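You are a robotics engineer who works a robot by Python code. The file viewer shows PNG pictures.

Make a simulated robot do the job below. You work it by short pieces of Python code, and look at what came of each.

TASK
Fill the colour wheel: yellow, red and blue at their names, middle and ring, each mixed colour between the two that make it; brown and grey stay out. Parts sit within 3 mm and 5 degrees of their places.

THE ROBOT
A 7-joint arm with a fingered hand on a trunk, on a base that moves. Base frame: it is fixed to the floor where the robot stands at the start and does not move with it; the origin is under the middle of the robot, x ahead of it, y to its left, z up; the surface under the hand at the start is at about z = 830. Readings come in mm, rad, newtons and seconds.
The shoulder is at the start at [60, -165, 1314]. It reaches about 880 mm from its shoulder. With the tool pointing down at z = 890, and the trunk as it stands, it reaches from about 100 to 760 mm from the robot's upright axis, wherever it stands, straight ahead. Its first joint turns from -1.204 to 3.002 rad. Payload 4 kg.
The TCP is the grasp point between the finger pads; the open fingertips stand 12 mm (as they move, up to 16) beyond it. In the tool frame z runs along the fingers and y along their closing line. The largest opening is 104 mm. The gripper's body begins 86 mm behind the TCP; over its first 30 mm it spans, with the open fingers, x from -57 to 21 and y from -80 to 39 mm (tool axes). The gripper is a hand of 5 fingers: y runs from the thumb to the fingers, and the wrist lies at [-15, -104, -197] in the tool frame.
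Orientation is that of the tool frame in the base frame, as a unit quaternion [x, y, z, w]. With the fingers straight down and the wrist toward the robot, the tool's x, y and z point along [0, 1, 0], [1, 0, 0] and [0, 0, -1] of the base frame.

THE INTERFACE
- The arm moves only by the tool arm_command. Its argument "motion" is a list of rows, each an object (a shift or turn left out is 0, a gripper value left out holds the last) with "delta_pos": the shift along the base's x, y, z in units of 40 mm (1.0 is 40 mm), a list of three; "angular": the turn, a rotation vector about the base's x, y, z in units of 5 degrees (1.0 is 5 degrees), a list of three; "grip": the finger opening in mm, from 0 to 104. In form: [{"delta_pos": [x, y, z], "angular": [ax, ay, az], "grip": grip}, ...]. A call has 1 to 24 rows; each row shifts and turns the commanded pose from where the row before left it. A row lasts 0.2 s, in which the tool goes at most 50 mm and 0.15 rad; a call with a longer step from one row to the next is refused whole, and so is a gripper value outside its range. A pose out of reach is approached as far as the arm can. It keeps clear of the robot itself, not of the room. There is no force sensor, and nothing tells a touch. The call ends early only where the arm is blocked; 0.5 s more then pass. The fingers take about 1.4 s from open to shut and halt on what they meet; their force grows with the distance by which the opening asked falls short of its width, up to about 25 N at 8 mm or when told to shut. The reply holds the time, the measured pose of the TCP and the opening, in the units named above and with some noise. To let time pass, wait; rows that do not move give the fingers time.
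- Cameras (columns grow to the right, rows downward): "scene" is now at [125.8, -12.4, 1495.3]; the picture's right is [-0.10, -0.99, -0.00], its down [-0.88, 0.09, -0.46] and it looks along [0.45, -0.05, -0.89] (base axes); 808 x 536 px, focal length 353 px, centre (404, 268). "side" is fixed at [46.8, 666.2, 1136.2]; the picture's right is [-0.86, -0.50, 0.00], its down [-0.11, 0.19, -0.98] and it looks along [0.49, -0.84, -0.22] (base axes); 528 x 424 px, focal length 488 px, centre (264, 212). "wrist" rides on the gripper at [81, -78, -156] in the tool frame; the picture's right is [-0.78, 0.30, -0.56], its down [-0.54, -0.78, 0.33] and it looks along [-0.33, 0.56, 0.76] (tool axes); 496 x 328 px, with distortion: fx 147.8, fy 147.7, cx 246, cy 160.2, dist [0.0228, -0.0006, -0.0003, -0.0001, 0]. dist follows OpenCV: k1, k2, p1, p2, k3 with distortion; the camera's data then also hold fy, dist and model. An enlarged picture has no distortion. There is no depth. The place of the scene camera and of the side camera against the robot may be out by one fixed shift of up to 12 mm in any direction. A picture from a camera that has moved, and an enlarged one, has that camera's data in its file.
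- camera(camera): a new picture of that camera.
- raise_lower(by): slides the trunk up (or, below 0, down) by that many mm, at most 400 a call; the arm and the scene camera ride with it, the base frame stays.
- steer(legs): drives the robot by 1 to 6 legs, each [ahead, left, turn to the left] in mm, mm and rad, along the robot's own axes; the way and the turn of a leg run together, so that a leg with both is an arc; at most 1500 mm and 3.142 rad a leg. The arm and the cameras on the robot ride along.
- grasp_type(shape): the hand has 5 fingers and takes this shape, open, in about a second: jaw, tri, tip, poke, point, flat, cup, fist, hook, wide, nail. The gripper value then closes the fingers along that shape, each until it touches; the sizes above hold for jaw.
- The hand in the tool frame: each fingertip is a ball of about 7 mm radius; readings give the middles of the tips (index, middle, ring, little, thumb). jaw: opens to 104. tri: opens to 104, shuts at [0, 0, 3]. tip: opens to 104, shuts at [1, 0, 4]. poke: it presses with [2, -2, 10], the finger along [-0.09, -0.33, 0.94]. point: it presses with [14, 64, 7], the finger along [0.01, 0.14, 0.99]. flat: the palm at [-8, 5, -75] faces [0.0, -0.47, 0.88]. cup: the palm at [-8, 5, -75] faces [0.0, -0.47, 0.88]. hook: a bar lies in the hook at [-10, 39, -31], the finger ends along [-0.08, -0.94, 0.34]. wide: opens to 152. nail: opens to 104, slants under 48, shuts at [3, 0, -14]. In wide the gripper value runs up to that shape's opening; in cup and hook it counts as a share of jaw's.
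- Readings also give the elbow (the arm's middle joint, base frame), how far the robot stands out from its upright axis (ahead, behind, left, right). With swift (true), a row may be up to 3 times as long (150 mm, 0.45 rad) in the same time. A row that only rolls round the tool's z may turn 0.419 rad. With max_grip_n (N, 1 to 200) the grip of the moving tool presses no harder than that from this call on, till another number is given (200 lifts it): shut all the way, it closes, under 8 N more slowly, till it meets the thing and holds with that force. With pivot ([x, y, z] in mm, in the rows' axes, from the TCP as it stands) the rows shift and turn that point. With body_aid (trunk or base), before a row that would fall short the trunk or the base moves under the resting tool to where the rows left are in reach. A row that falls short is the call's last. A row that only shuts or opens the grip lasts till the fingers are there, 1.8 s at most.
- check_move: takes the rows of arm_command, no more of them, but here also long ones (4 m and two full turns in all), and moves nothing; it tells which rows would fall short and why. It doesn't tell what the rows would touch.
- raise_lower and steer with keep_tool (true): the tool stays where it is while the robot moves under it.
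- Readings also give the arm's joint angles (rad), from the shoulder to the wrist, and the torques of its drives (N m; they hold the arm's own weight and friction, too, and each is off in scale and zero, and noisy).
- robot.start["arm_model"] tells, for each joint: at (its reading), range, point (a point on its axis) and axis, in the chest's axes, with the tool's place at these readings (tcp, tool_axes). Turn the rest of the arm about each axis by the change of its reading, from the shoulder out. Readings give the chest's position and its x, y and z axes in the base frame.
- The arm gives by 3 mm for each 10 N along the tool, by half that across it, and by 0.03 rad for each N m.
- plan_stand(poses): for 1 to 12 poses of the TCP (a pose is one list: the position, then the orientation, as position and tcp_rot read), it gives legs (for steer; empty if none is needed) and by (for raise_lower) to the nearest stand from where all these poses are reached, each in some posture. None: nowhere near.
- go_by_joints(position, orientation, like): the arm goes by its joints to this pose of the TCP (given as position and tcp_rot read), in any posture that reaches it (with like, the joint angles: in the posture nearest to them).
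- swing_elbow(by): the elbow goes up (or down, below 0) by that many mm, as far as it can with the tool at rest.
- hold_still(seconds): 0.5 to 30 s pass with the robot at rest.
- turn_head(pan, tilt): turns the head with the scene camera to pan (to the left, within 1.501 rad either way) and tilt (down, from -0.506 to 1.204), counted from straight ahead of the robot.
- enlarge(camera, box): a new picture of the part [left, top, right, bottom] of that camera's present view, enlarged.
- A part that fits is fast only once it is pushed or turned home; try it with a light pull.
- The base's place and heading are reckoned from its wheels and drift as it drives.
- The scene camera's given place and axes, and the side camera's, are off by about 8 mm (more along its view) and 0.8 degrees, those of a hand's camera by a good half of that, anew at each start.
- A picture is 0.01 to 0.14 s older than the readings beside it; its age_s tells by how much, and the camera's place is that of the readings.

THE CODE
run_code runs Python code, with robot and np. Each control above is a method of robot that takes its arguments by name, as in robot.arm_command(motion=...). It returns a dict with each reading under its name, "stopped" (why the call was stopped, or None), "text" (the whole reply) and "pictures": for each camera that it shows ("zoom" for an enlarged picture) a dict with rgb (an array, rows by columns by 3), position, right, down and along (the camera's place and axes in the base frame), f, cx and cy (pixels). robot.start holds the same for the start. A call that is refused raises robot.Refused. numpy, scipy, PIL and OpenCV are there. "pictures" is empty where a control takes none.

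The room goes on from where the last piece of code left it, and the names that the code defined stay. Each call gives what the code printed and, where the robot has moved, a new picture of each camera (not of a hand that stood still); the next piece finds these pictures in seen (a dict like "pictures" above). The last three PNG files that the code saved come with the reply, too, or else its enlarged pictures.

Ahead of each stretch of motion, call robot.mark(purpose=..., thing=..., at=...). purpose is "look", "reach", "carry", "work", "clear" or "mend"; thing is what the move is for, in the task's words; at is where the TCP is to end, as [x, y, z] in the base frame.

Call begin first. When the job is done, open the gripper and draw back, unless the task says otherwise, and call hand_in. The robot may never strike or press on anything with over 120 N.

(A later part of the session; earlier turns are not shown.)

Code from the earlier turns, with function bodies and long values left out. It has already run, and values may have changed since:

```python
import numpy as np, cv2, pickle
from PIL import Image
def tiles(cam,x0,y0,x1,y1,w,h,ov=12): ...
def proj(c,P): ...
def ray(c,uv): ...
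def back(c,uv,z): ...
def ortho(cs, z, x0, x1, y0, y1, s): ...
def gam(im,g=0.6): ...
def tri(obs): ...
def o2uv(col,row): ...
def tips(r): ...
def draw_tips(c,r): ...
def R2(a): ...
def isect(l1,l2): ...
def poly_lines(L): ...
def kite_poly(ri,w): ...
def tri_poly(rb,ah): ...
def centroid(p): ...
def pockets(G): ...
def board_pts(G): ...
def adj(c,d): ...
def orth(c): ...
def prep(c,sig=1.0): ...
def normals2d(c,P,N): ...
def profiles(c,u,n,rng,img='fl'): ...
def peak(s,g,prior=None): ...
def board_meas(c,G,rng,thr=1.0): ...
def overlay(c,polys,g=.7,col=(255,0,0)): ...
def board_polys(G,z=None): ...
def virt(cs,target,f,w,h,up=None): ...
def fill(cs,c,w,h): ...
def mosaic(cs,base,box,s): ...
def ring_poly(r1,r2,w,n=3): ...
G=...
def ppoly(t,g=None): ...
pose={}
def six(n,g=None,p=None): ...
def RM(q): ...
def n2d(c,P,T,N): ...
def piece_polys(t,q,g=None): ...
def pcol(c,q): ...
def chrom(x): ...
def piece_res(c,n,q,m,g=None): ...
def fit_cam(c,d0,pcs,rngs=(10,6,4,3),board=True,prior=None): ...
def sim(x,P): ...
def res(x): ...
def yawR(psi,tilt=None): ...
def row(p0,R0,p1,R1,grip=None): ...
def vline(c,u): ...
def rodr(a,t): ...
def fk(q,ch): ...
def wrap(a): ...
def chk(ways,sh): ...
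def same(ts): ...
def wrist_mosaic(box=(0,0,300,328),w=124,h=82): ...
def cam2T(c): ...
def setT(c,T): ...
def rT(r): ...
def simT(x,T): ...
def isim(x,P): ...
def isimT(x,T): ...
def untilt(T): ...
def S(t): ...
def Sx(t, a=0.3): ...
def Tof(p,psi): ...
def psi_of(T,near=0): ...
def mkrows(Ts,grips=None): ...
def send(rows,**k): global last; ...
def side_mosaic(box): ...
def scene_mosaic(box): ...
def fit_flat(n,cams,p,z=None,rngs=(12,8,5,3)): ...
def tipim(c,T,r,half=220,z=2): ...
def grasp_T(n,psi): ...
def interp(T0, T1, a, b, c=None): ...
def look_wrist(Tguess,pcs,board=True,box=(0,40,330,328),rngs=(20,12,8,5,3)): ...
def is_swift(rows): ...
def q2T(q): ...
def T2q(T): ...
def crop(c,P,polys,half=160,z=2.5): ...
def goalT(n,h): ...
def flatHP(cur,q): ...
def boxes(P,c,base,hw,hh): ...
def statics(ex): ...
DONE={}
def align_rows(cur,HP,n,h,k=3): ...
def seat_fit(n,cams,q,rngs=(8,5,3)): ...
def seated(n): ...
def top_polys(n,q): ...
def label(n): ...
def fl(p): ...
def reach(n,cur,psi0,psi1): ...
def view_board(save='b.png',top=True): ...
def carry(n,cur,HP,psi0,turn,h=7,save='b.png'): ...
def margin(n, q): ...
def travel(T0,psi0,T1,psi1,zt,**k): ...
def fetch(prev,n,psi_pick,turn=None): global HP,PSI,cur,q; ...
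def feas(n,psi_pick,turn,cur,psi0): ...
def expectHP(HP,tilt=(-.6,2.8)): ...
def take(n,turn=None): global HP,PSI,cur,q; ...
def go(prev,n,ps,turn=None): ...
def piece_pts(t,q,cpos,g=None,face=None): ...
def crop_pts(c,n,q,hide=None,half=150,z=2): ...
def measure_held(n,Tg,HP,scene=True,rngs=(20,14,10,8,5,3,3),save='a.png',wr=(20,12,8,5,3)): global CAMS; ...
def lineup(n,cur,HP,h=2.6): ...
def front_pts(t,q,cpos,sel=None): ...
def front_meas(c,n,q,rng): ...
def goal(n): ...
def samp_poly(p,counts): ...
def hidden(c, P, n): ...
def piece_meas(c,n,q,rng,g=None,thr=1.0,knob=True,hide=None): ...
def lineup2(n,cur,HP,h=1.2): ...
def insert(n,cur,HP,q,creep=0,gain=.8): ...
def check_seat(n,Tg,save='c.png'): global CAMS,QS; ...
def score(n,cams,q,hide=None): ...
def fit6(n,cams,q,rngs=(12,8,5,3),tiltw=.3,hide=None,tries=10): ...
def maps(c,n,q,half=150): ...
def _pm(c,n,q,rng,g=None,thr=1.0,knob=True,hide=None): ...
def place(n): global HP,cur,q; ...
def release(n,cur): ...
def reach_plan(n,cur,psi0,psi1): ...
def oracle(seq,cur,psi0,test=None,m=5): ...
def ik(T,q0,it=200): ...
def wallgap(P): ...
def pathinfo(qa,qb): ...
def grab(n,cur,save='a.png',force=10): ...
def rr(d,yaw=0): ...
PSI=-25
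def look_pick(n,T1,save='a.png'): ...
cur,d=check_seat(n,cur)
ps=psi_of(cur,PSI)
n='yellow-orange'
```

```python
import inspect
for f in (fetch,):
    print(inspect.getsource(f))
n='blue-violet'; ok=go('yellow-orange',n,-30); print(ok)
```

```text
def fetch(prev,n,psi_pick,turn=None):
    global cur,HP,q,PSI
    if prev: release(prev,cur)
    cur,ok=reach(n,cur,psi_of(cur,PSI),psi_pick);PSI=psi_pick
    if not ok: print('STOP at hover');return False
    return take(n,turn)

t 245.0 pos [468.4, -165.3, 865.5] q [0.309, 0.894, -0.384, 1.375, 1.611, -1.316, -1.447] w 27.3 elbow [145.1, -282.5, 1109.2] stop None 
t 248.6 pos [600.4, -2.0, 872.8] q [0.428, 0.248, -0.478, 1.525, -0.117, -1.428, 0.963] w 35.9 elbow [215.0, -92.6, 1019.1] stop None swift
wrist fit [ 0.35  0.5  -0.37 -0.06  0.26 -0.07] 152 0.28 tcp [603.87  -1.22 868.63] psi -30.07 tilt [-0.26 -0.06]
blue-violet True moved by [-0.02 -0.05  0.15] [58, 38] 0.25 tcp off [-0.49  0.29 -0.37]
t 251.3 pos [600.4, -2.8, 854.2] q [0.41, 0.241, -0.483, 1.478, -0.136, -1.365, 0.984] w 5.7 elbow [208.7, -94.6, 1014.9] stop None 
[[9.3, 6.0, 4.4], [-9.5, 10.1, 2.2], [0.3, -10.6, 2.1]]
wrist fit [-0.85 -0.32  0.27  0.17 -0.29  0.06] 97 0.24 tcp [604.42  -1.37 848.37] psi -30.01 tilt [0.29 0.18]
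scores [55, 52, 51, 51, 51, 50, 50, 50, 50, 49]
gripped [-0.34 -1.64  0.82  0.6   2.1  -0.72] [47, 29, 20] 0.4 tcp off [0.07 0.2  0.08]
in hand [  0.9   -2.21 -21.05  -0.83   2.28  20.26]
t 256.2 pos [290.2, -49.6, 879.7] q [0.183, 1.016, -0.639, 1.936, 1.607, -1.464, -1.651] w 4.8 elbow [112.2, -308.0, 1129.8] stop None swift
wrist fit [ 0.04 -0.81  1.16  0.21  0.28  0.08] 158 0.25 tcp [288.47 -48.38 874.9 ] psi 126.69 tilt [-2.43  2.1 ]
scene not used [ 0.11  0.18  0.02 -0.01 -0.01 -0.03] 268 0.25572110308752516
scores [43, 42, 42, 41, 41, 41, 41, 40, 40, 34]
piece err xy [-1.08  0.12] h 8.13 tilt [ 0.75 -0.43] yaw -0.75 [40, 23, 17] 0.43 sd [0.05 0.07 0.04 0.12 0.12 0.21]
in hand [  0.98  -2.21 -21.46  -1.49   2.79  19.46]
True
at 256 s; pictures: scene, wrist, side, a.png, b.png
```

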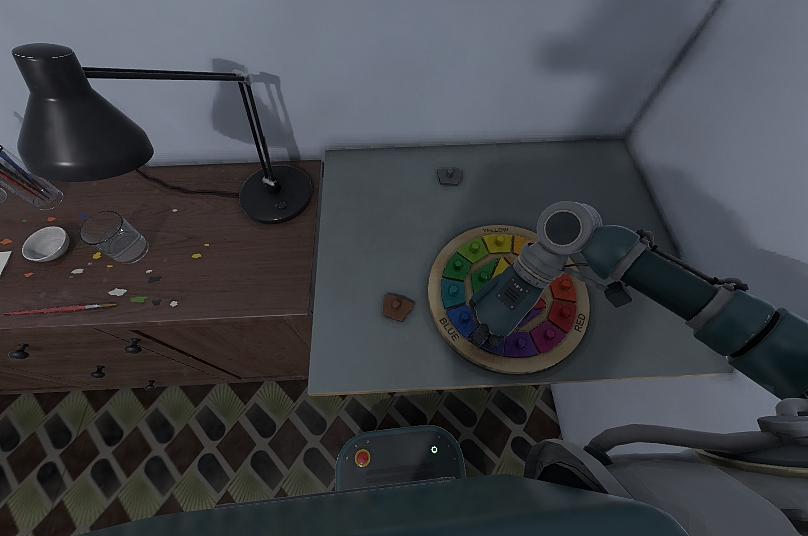

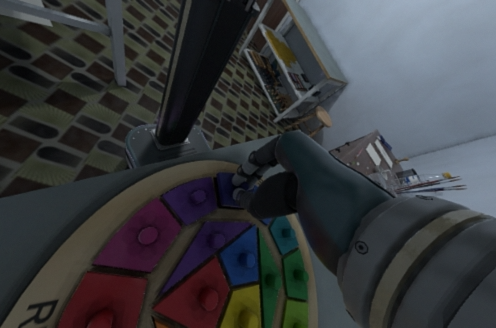

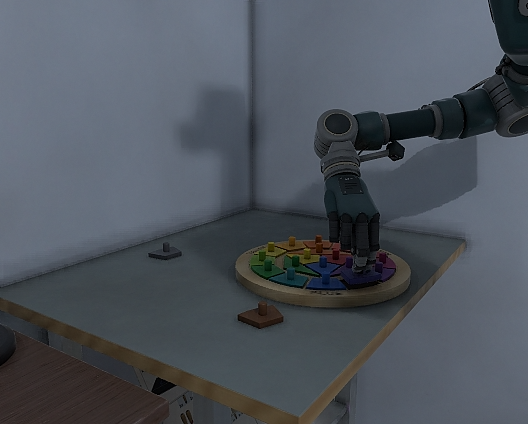

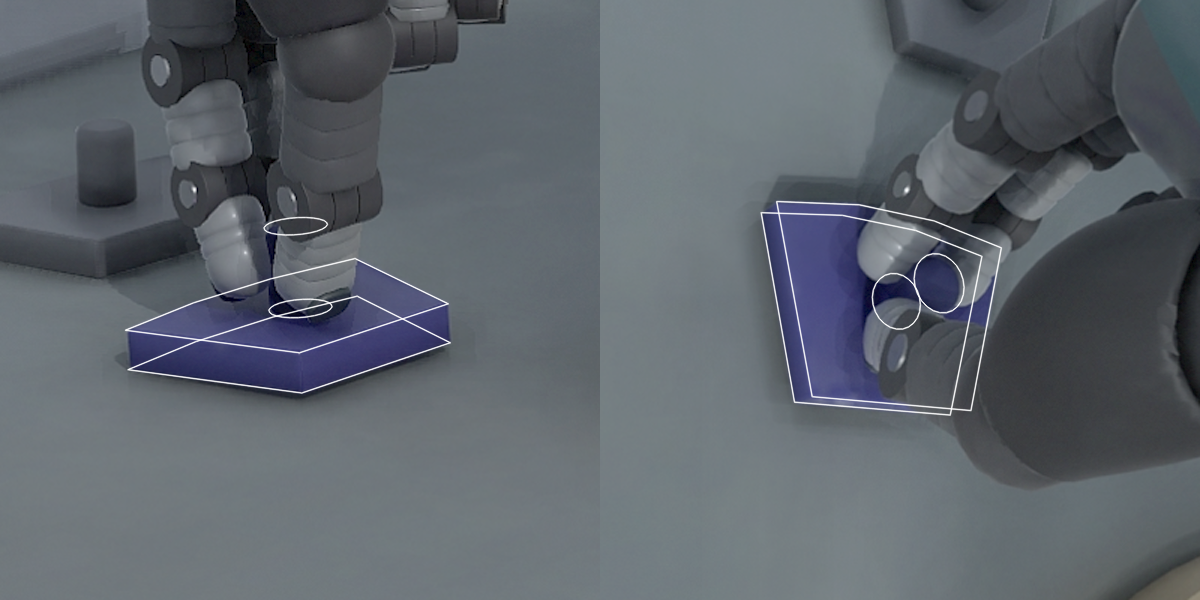

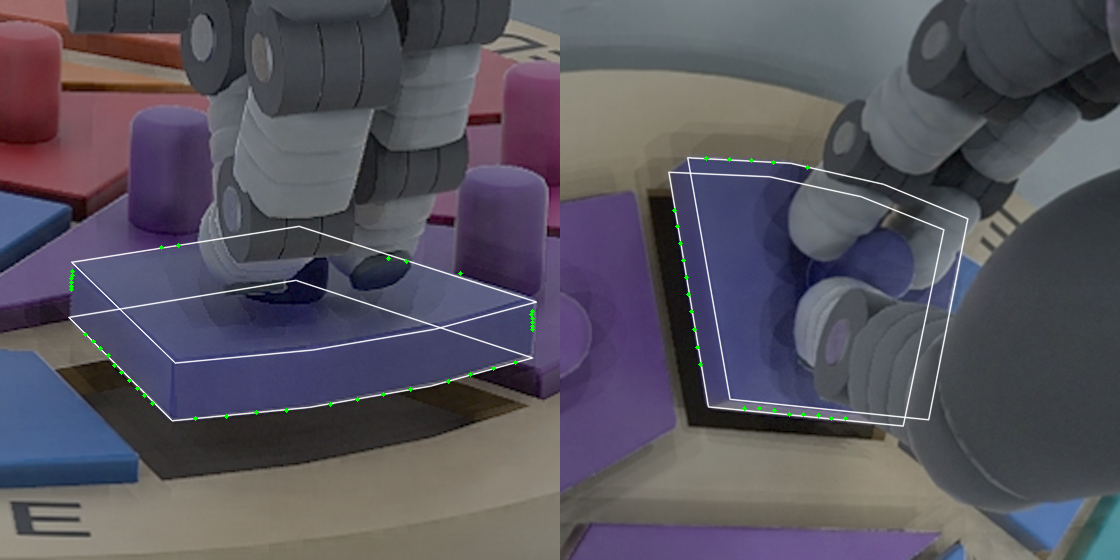

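```python
ok=place(n); print(ok)
```

```text
t 257.4 pos [290.3, -50.5, 872.8] q [0.195, 0.998, -0.654, 1.916, 1.587, -1.478, -1.656] w 4.8 elbow [114.8, -302.3, 1124.7] stop None 
wrist fit [-0.27 -1.11 -0.72  0.13 -0.21 -0.01] 153 0.3 tcp [290.09 -48.98 868.98] psi 127.39 tilt [-2.66  1.44]
scene not used [ 0.23  0.22  0.06 -0.01  0.   -0.03] 267 0.2640130457639045
scores [50, 50, 50, 50, 50, 50, 50, 49, 49, 48]
piece err xy [ 0.36 -0.48] h 2.68 tilt [-0.25 -1.18] yaw 1.07 [40, 23, 17] 0.31 sd [0.04 0.08 0.04 0.12 0.11 0.18]
in hand [  1.23  -2.28 -20.97  -2.02   3.68  20.55]
margin -0.05
t 258.6 pos [291.6, -49.1, 866.2] q [0.192, 0.986, -0.658, 1.885, 1.593, -1.473, -1.655] w 4.6 elbow [112.4, -299.3, 1122.8] stop None 
wrist fit [-0.21  0.41  0.53 -0.04 -0.09 -0.07] 145 0.28 tcp [290.41 -48.5  861.75] psi 125.88 tilt [-3.7   1.75]
scores [25, 25, 24, 24, 24, 24, 24, 24, 24, 24]
tcp off [0.18 0.29 0.46] seat [ 0.23  0.37  0.51 -0.09 -0.16  1.66] [17, 9, 22] 0.37
True
at 259 s; pictures: scene, wrist, side, a.png, c.png
```

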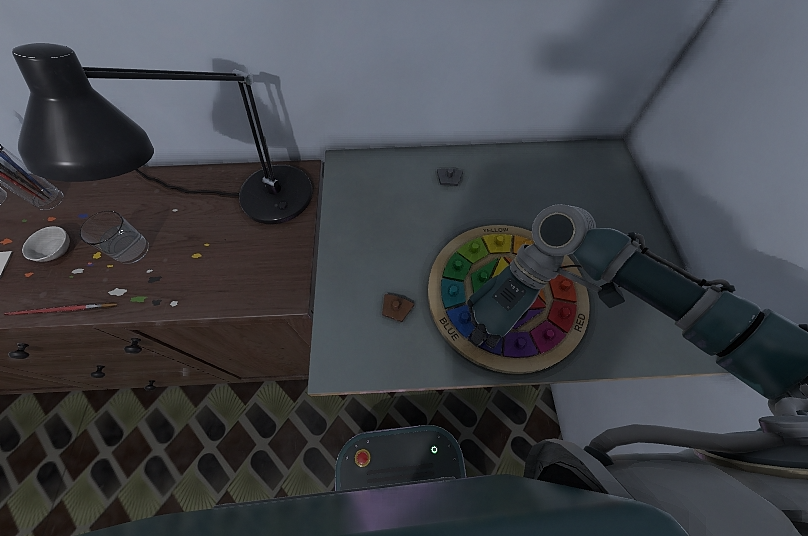

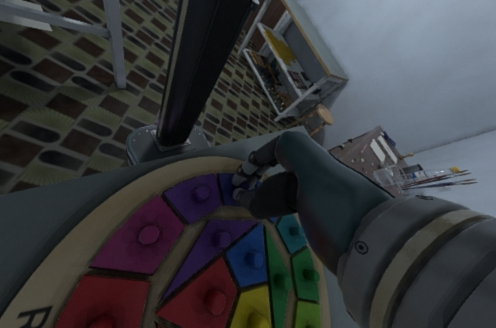

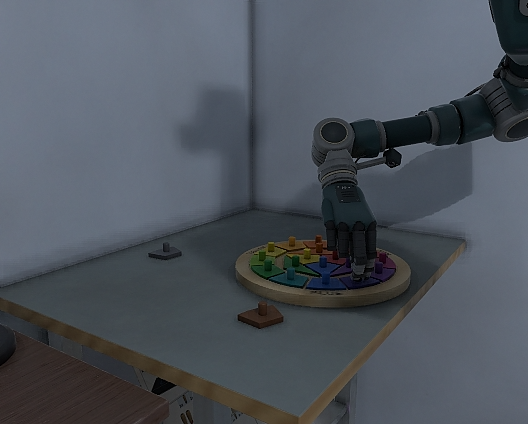

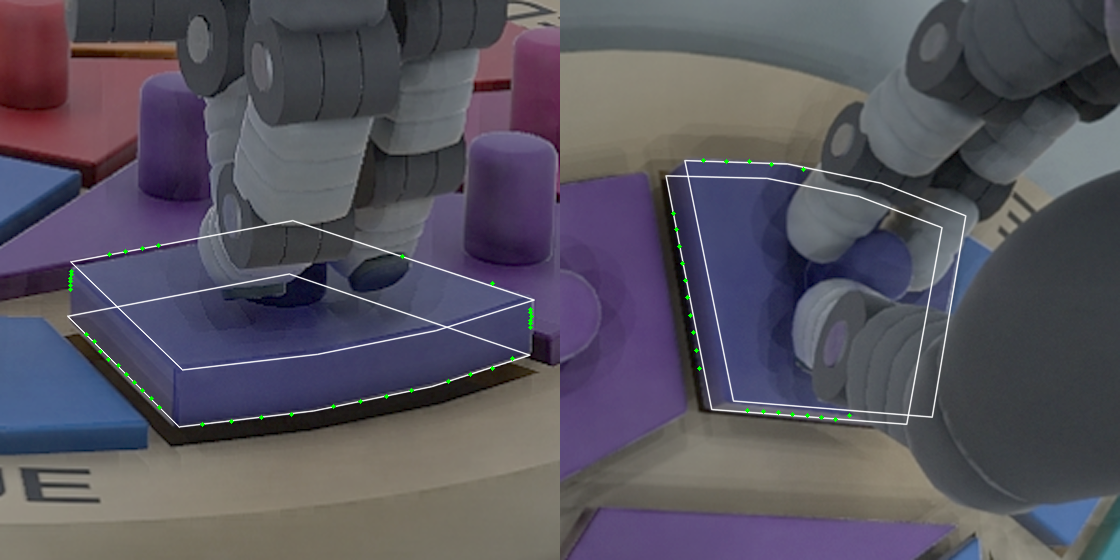

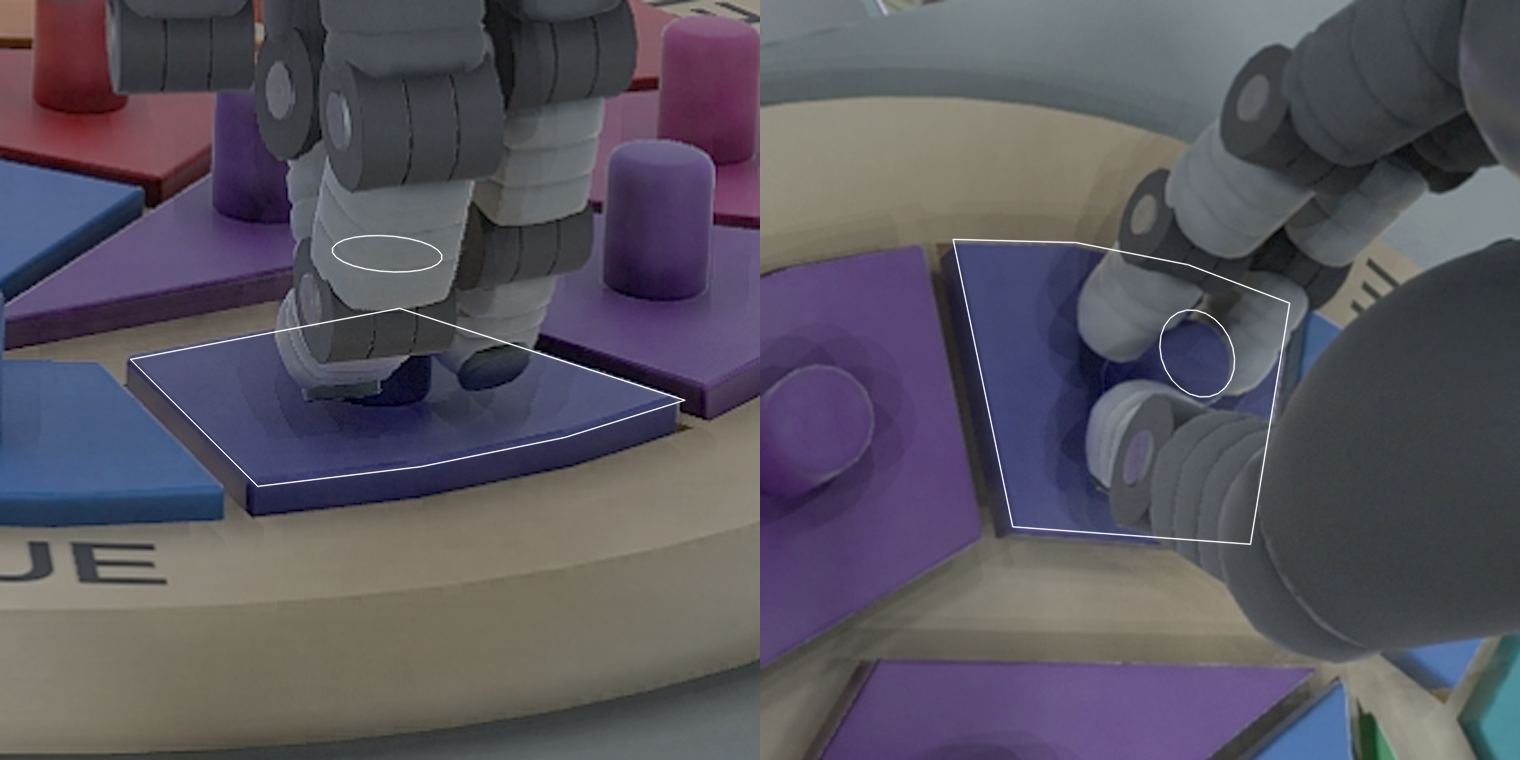

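```python
print(cur, PSI, psi_of(cur,PSI))
```

```text
[[ -0.81  -0.58  -0.06 290.41]
 [ -0.59   0.81   0.03 -48.5 ]
 [  0.03   0.06  -1.   861.75]
 [  0.     0.     0.     1.  ]] 126.61450517571683 125.88205640500746
at 259 s; pictures: none, as the robot has not moved
```

```python
T0=cur.copy();p0=T0[:3,3];ps0=psi_of(cur,PSI)
pE=np.array([290.,-230.,1020.]);psE=50.
N=9
Ts=[T0];grips=[26]
zs=[14,38,66,94,118,137,150,156,pE[2]-p0[2]]
sh=[0,0,.05,.17,.35,.56,.77,.93,1]
tn=[0,0,.06,.2,.38,.58,.78,.93,1]
for z,a,c in zip(zs,sh,tn):
    p=p0+np.r_[(pE-p0)[:2]*a,z]
    T=Tof(p,ps0+(psE-ps0)*c)
    if c==0: T[:3,:3]=T0[:3,:3]
    Ts.append(T);grips.append(26 if z<60 else 26+(70-26)*a)
rowsE=mkrows(Ts,grips)
for r in rowsE: print({k:np.round(v,2) for k,v in r.items()})
print(robot.check_move(motion=rowsE)['text'], is_swift(rowsE))
```

```text
{'delta_pos': array([0.  , 0.  , 0.35]), 'angular': array([0., 0., 0.]), 'grip': np.float64(26.0)}
{'delta_pos': array([0. , 0. , 0.6]), 'angular': array([0., 0., 0.]), 'grip': np.float64(26.0)}
{'delta_pos': array([-0.  , -0.23,  0.7 ]), 'angular': array([-0.38, -0.73, -0.92]), 'grip': np.float64(28.2)}
{'delta_pos': array([-0.  , -0.54,  0.7 ]), 'angular': array([ 0.  ,  0.  , -2.12]), 'grip': np.float64(33.48)}
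{'delta_pos': array([-0.  , -0.82,  0.6 ]), 'angular': array([ 0.  ,  0.  , -2.73]), 'grip': np.float64(41.4)}
{'delta_pos': array([-0.  , -0.95,  0.48]), 'angular': array([ 0.  ,  0.  , -3.04]), 'grip': np.float64(50.64)}
{'delta_pos': array([-0.  , -0.95,  0.32]), 'angular': array([ 0.  ,  0.  , -3.04]), 'grip': np.float64(59.88)}
{'delta_pos': array([-0.  , -0.73,  0.15]), 'angular': array([ 0.  ,  0.  , -2.28]), 'grip': np.float64(66.92)}
{'delta_pos': array([-0.  , -0.32,  0.06]), 'angular': array([ 0.  ,  0.  , -1.06]), 'grip': np.float64(70.0)}
every row is in reach
fingertips at the last pose, as now bent (base frame): [[288.0, -221.0, 1019.0], [304.0, -230.0, 1019.0], [308.0, -251.0, 1088.0], [316.0, -260.0, 1093.0], [285.0, -238.0, 1020.0]] True
at 259 s; pictures: scene, wrist, side
```

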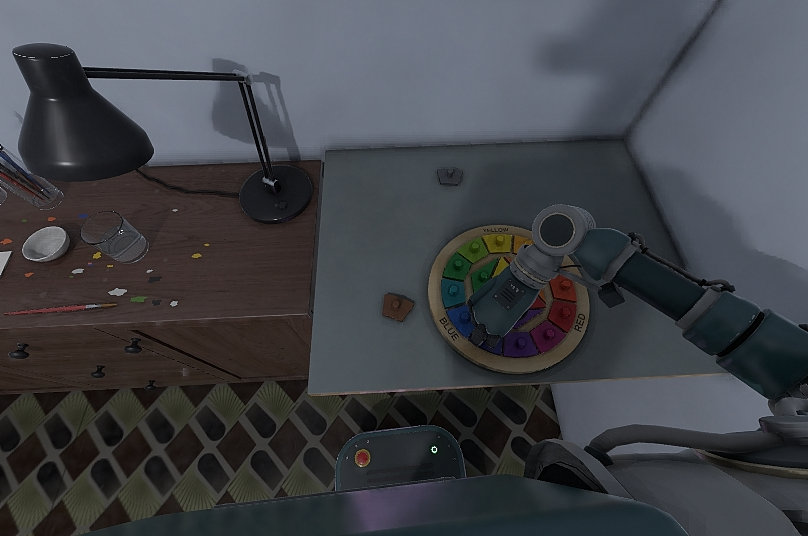

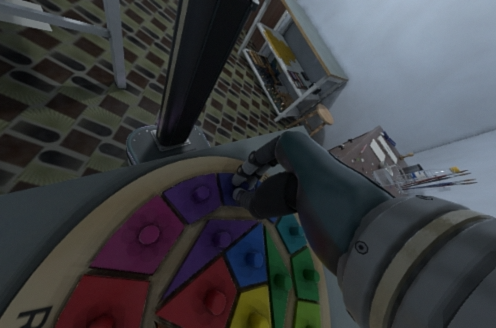

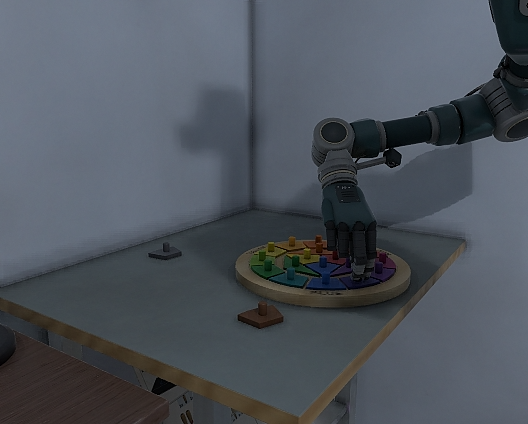

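```python
pE=np.array([335.,-210.,1020.]);psE=70.
Ts=[T0];grips=[26]
zs=[14,38,64,89,111,129,143,152,157,pE[2]-p0[2]]
sh=[0,0,.04,.14,.29,.47,.65,.82,.94,1]
tn=[0,0,.08,.22,.37,.52,.67,.82,.94,1]
for z,a,c in zip(zs,sh,tn):
    p=p0+np.r_[(pE-p0)[:2]*a,z]
    T=Tof(p,ps0+(psE-ps0)*c)
    if c==0: T[:3,:3]=T0[:3,:3]
    Ts.append(T);grips.append(26 if z<60 else 26+(80-26)*a)
rowsE=mkrows(Ts,grips)
c=robot.check_move(motion=rowsE)['text'];print(c,is_swift(rowsE))
assert 'every row is in reach' in c
release(n,cur)
robot.mark(purpose='clear',thing='colour wheel',at=fl(pE))
send(rowsE)
```

```text
every row is in reach
fingertips at the last pose, as now bent (base frame): [[330.0, -203.0, 1019.0], [348.0, -205.0, 1019.0], [358.0, -225.0, 1088.0], [369.0, -230.0, 1093.0], [333.0, -220.0, 1020.0]] False
t 260.1 pos [292.1, -49.3, 866.3] q [0.192, 0.984, -0.658, 1.883, 1.592, -1.471, -1.656] w 28.5 elbow [112.4, -299.3, 1122.8] stop None 
t 262.6 pos [336.2, -212.2, 1023.6] q [0.115, 1.92, -0.716, 1.984, 2.559, -0.724, -1.609] w 81.2 elbow [65.3, -344.8, 1418.7] stop None
at 263 s; pictures: scene, wrist, side
```

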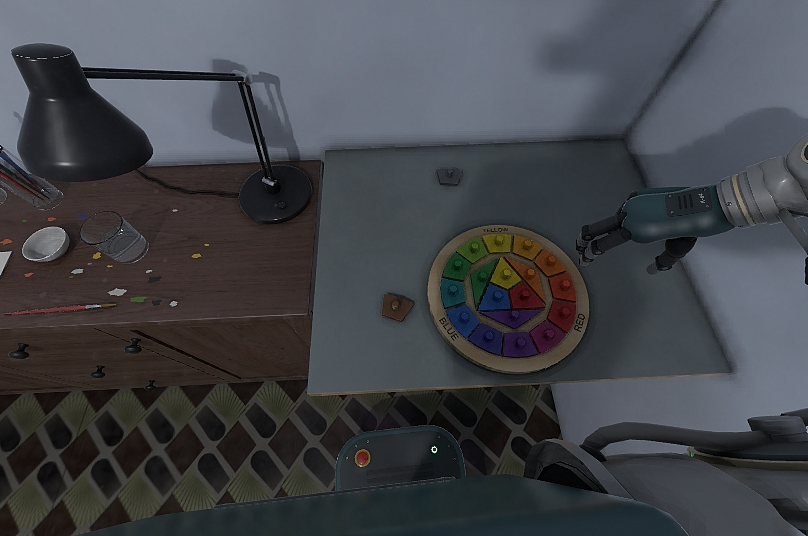

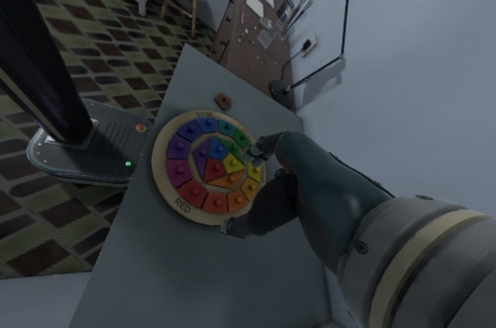

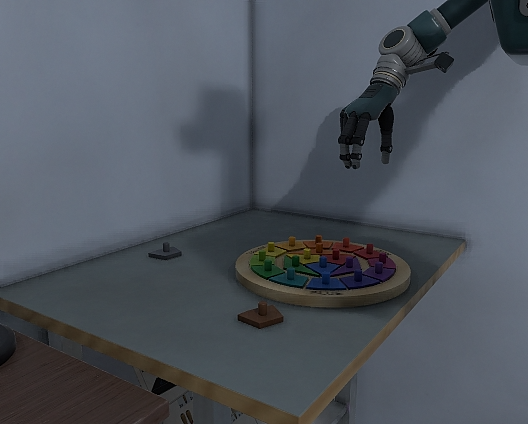

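```python
cs=view_board('b.png')
Image.fromarray(overlay(cs,[],.6,(255,255,255))).save('a.png')
print(len(DONE))
```

```text
18
at 263 s; pictures: b.png, a.png
```

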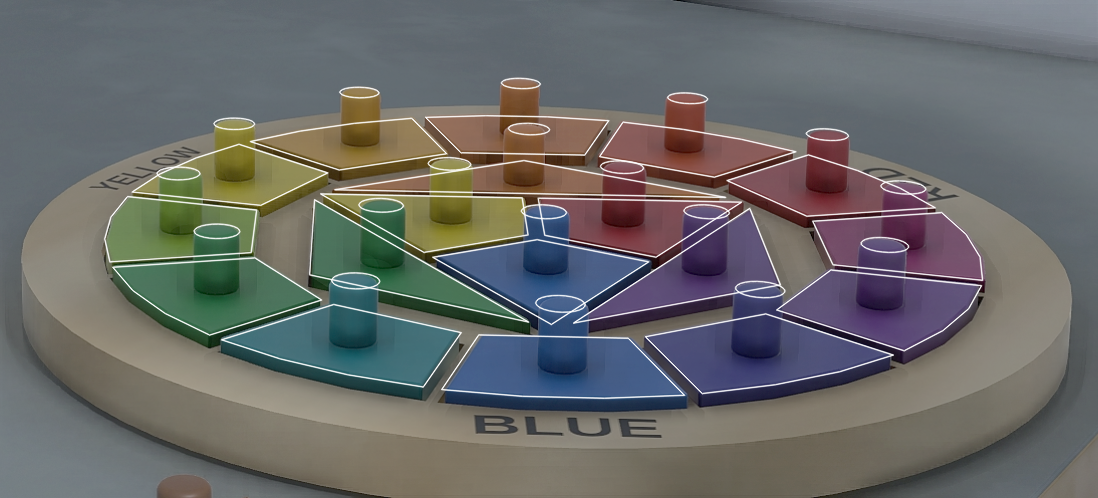

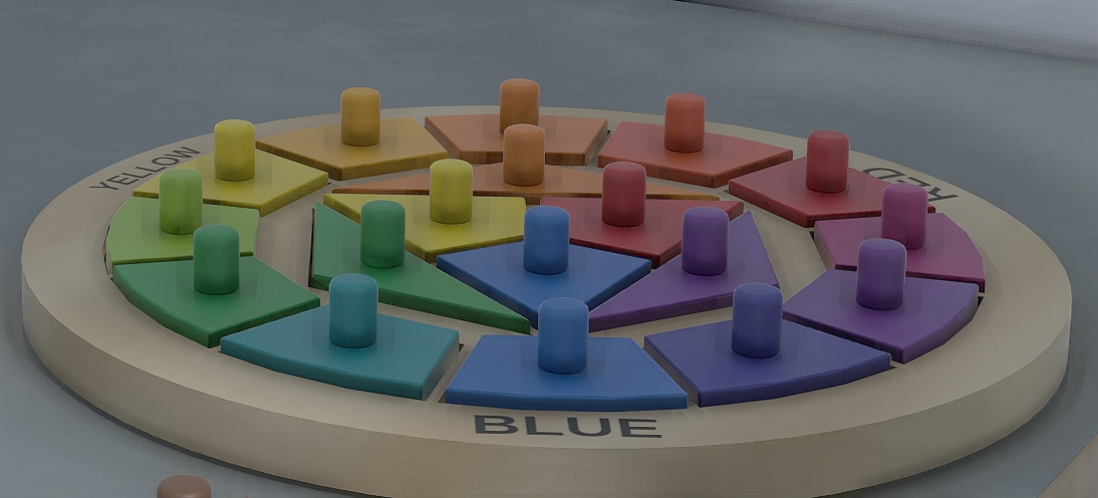

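```python
c0=scene_mosaic((420,215,600,385))
d,nn,e=fit_cam(c0,np.zeros(6),{},rngs=(14,10,6,4,3));print(d,nn,e)
cc=adj(c0,d)
Image.fromarray(overlay(cc,sum([top_polys(k,q) for k,q in DONE.items()],[]),.6,(255,255,255))).save('a.png')
Image.fromarray(overlay(cc,[],.6)).save('b.png')
print({k:np.round(v,1) for k,v in pose.items() if k in('brown','grey')})
```

```text
[-0.09  0.14 -0.12 -0.01 -0.02 -0.01] 320 0.19919442505624263
{'brown': array([373.5, 114.4, -25.7]), 'grey': array([690.5, -42.2, -11.4])}
at 263 s; pictures: a.png, b.png
```

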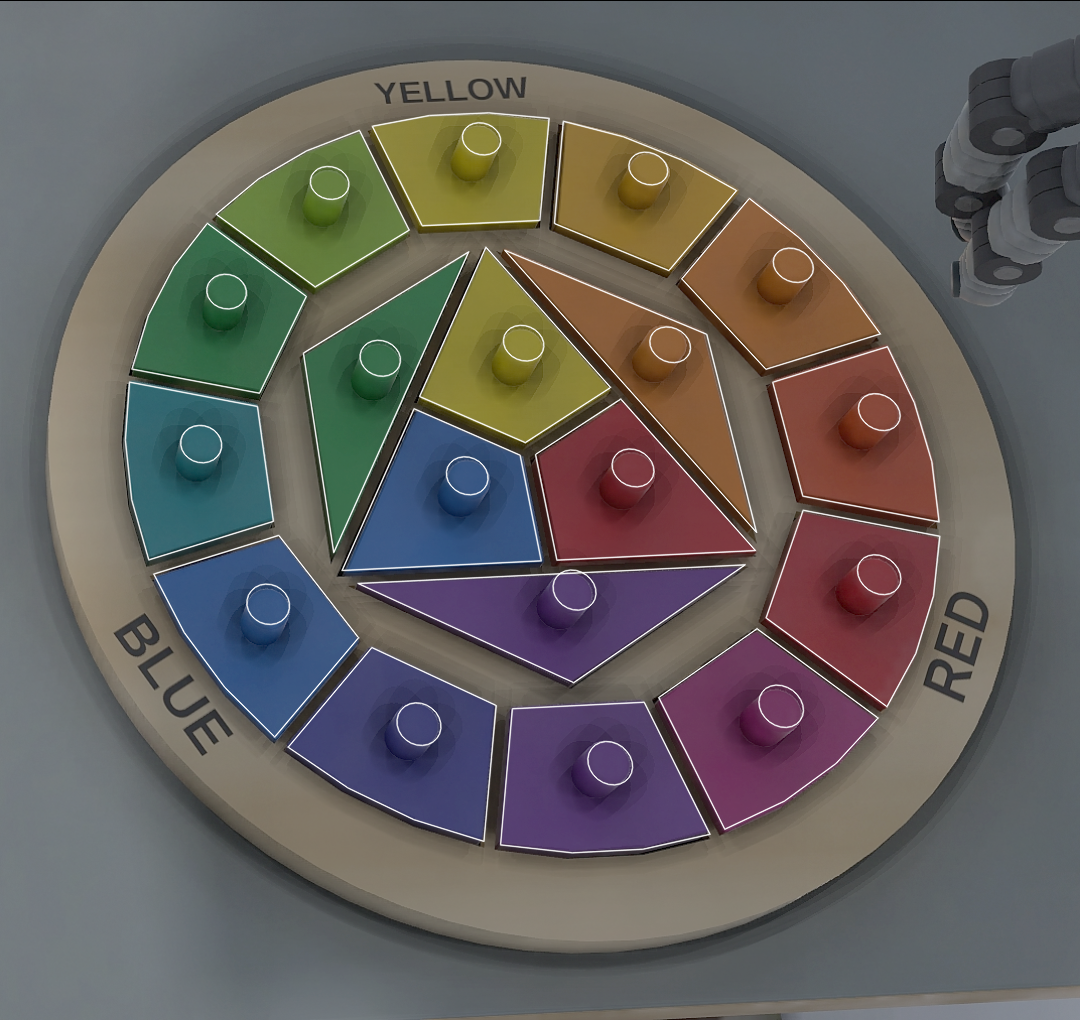

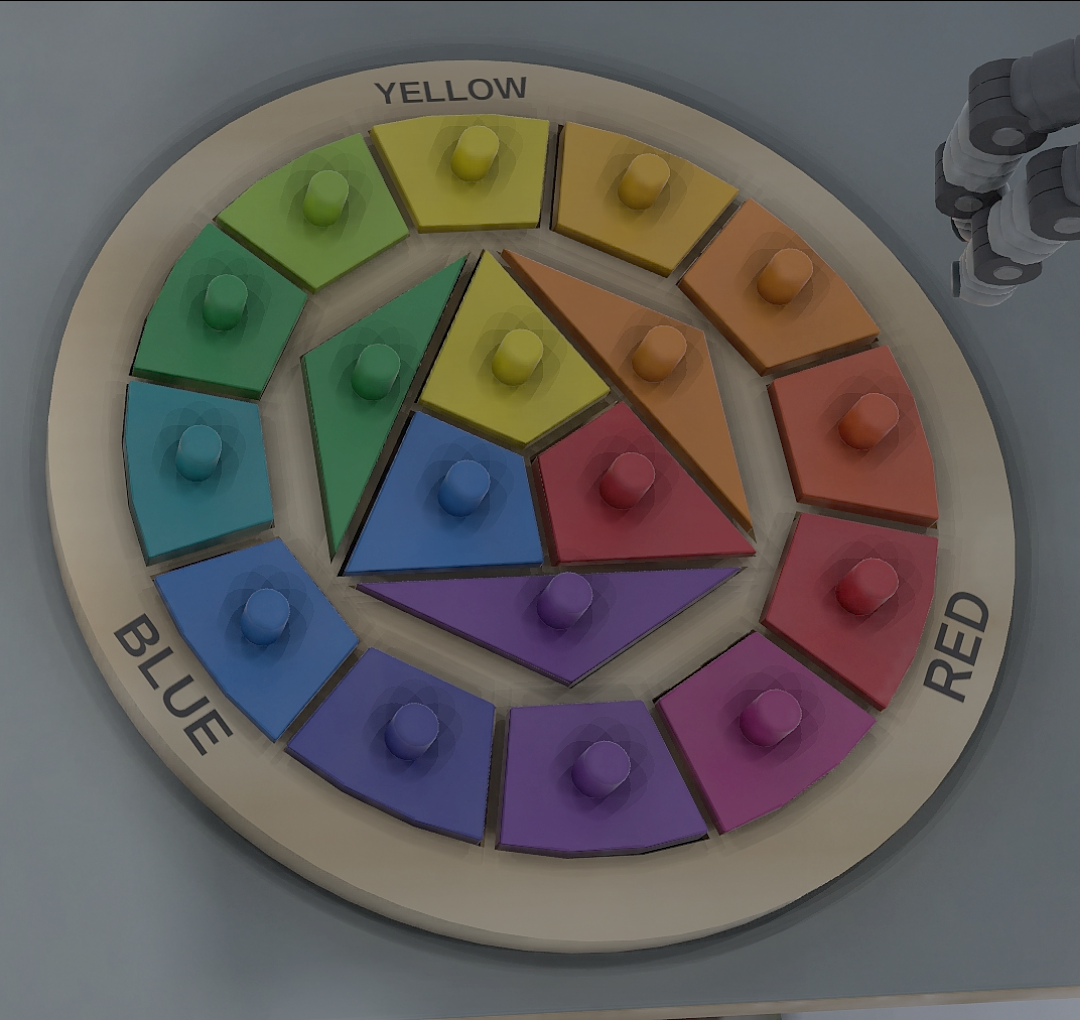

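```python
import io,contextlib
for k in DONE:
    q0=seated(k)
    with contextlib.redirect_stdout(io.StringIO()):
        try:
            Q,nn,e,sd=fit6(k,[cs,cc],q0,(6,4,3,3),hide=G['zb']+1.5,tries=6)
        except Exception as ex:
            Q=None
    if Q is None: print(k,'fail');continue
    dd=Q-q0;dd[5]=wrap(dd[5]);print(f'{k:16s}',np.round(dd,1),nn,round(e,2))
```

```text
yellow kite      [-0.9  0.3  0.6  0.2 -0.   0.1] [15, 12, 13] 0.06
red kite         [-1.2  0.5  1.7 -1.4 -0.5  0.2] [17, 20, 11] 0.23
blue kite        [-0.7 -0.7  0.5  0.4  0.3 -0.1] [19, 16, 24] 0.13
yellow           [-0.3  0.4  0.5  0.  -0.  -0.8] [12, 22, 16] 0.11
red              [-0.7  0.5  0.5  0.5 -0.3  0.1] [10, 22, 16] 0.17
blue             [-1.1  0.2  0.2 -0.5  0.  -0.4] [28, 20, 12] 0.18
orange           [ 0.2 -0.5  0.5  0.4 -0.   0.7] [13, 22, 8] 0.14
orange triangle  [ 1.1  0.8  0.4  0.4  0.3 -0.1] [23, 40, 27] 0.21
violet           [0.4 0.1 0.4 0.3 0.6 0.1] [18, 20, 14] 0.2
green            [ 0.6 -0.5  0.3  0.6 -0.1  0. ] [20, 22, 18] 0.18
violet triangle  [-0.7  2.5  0.9  0.1  1.9 -0.3] [43, 34, 16] 0.14
green triangle   [-0.8  0.5  0.6  1.4 -0.8  0.2] [52, 54, 16] 0.18
red-violet       [-0.7  0.5  0.4  0.7 -0.3  0. ] [21, 28, 5] 0.22
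red-orange       [ 0.7 -0.2  0.4  0.2  0.3 -0.1] [25, 22, 20] 0.18
blue-green       [ 0.6 -0.3  0.3  0.1 -0.2 -0. ] [21, 20, 12] 0.09
yellow-green     [-1.   0.2  0.6  0.2  0.2 -0.3] [18, 22, 6] 0.22
yellow-orange    [ 0.2 -1.   0.3  0.4  0.   0.4] [15, 12, 20] 0.15
blue-violet      [ 0.1  0.5  0.6  0.3  0.5 -0.3] [23, 30, 22] 0.28
at 263 s; pictures: none, as the robot has not moved
```

```python
ims=[]
for k in ('violet triangle','red kite'):
    q0=seated(k);q0[2]+=.45
    ims.append(np.hstack([crop(c,q0[:3]+[0,0,10],top_polys(k,q0),230,380/230) for c in (cs,cc)]))
Image.fromarray(np.vstack(ims)).save('a.png')
ims=[]
for k in ('violet triangle','red kite'):
    q0=seated(k)
    ims.append(np.hstack([crop(c,q0[:3]+[0,0,10],[],230,380/230) for c in (cs,cc)]))
Image.fromarray(np.vstack(ims)).save('b.png')
st=robot.start['pictures']['side']['rgb'] if 'pictures' in robot.start else None
nw=robot.camera(camera='side')['pictures']['side']['rgb']
Image.fromarray(cv2.resize(np.hstack([gam(st,.6)[200:424,0:480],gam(nw,.6)[200:424,0:480]]),None,fx=2,fy=2,interpolation=cv2.INTER_CUBIC)).save('c.png')
```

```text
at 263 s; pictures: a.png, b.png, c.png
```

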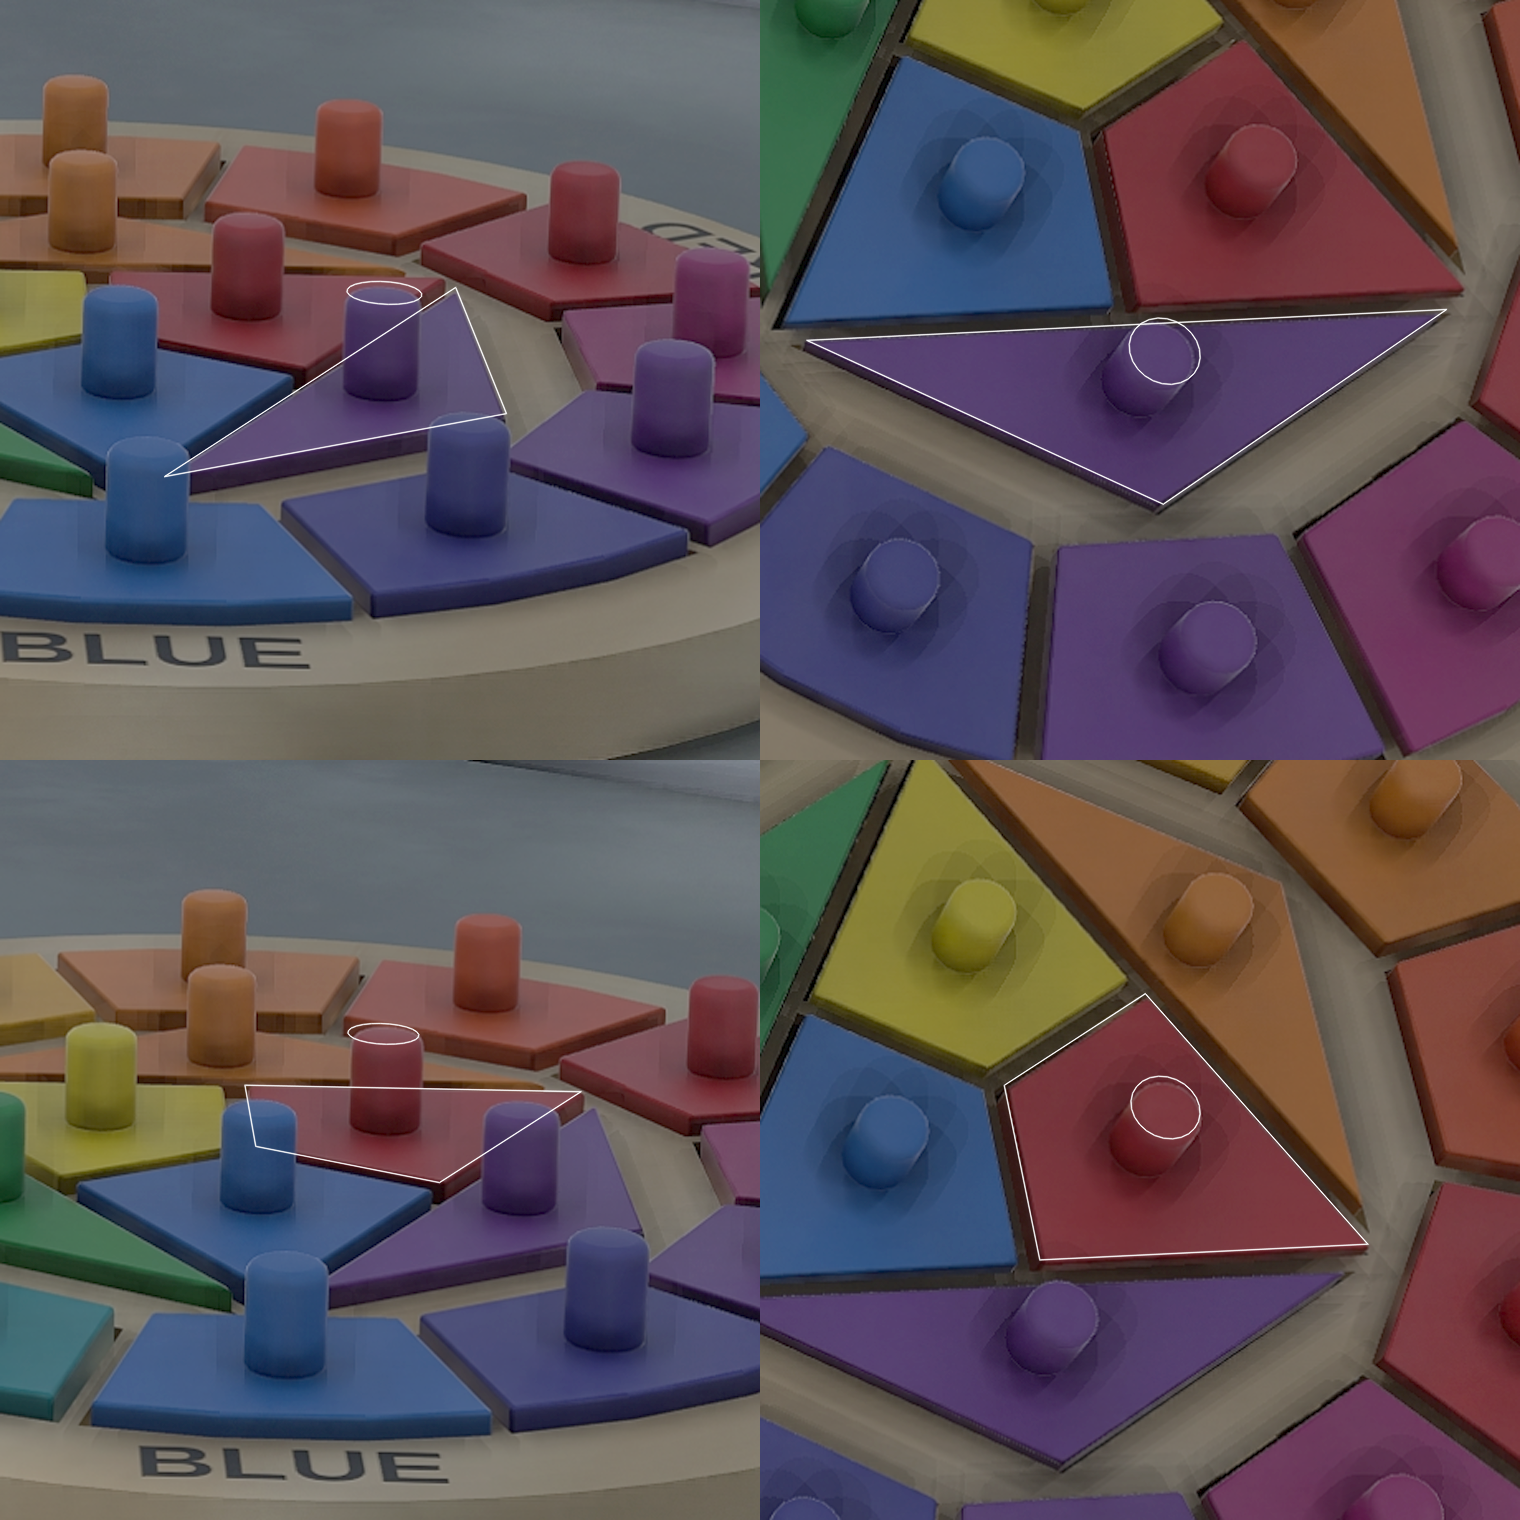

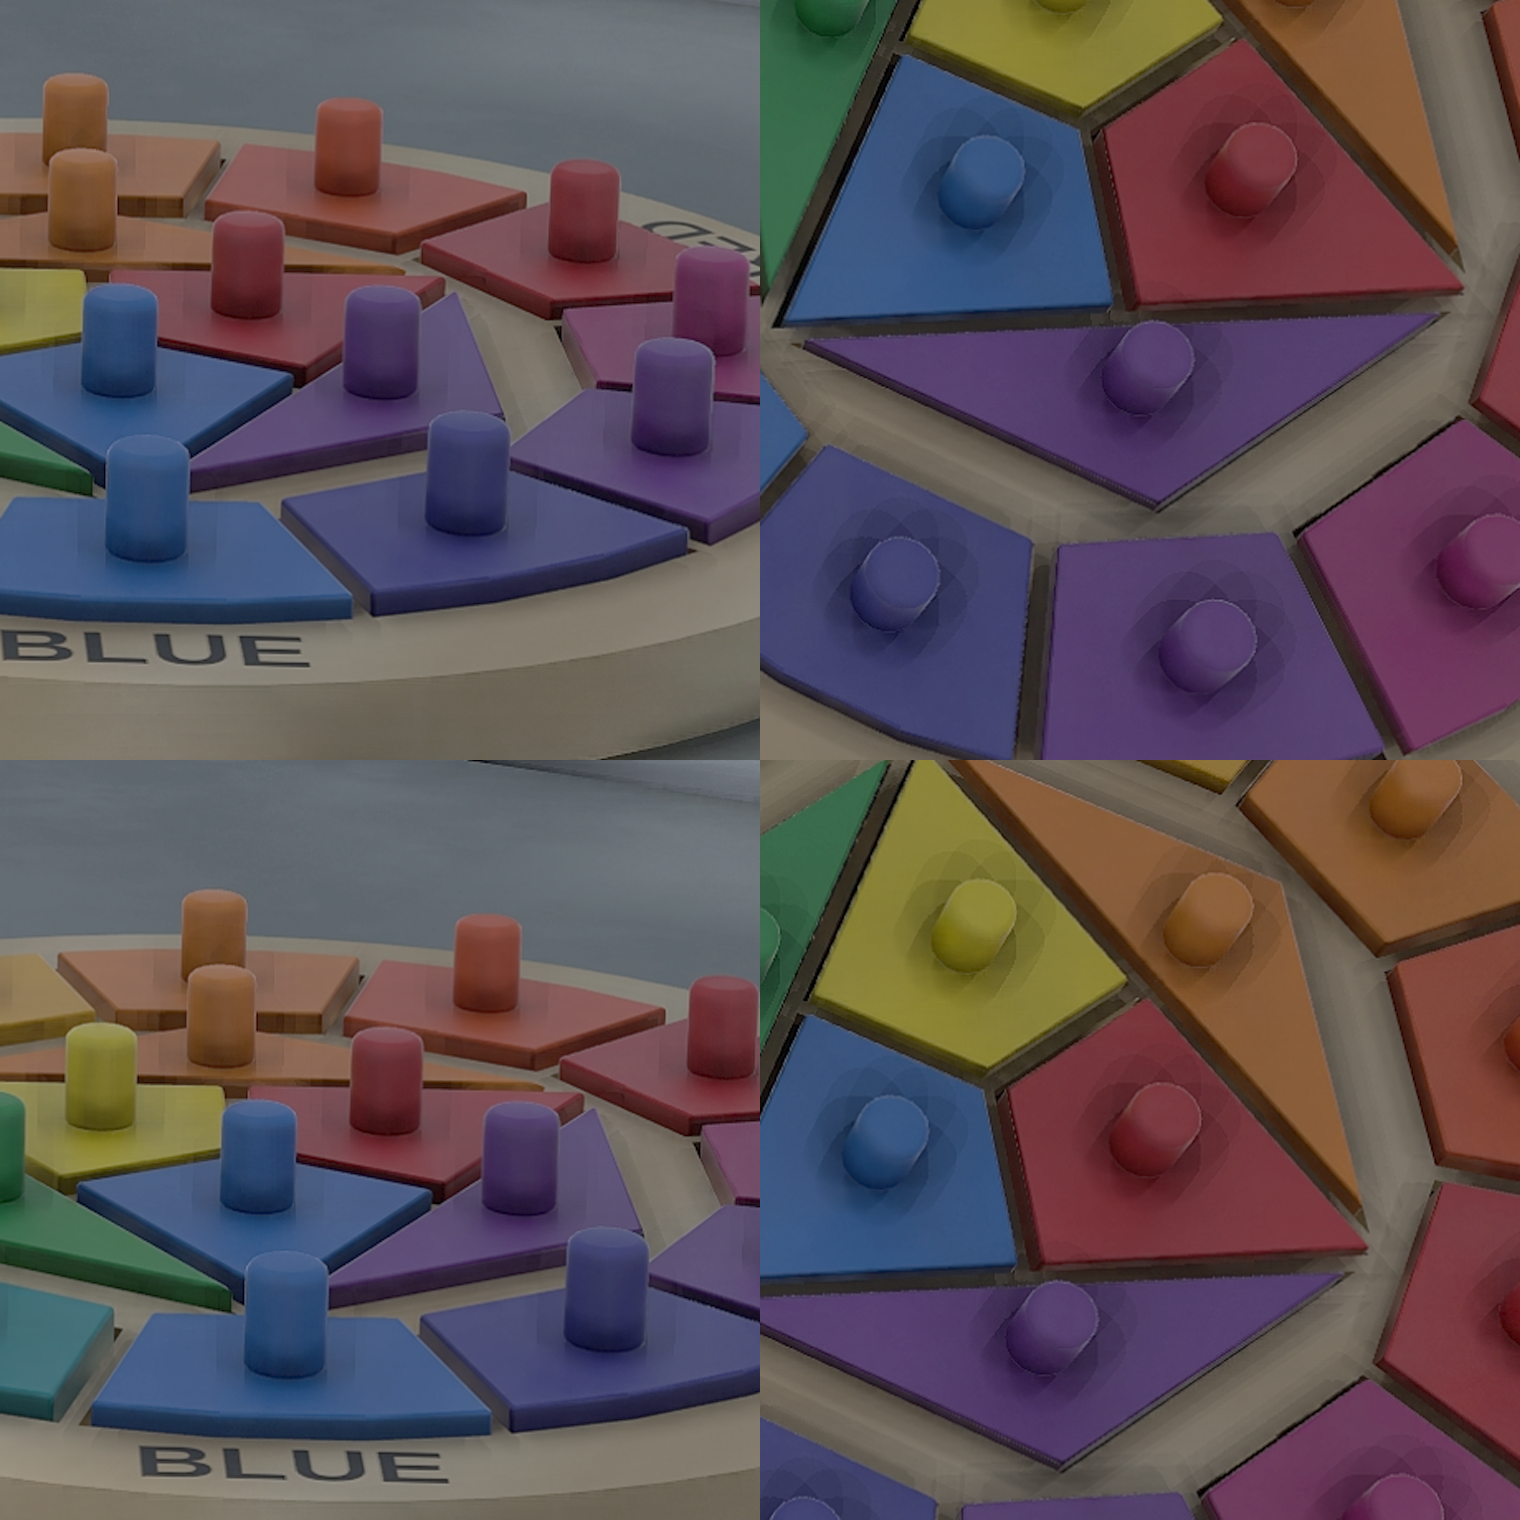

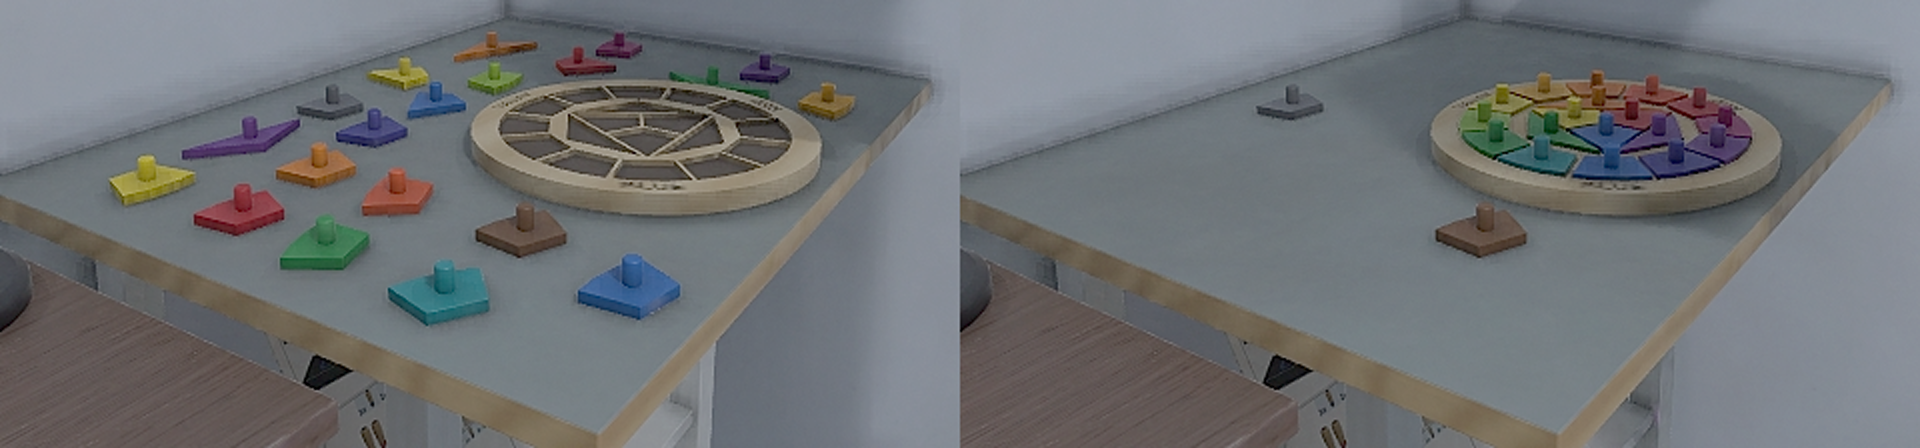

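Request:
hand_in()

```text
Handed in.
```

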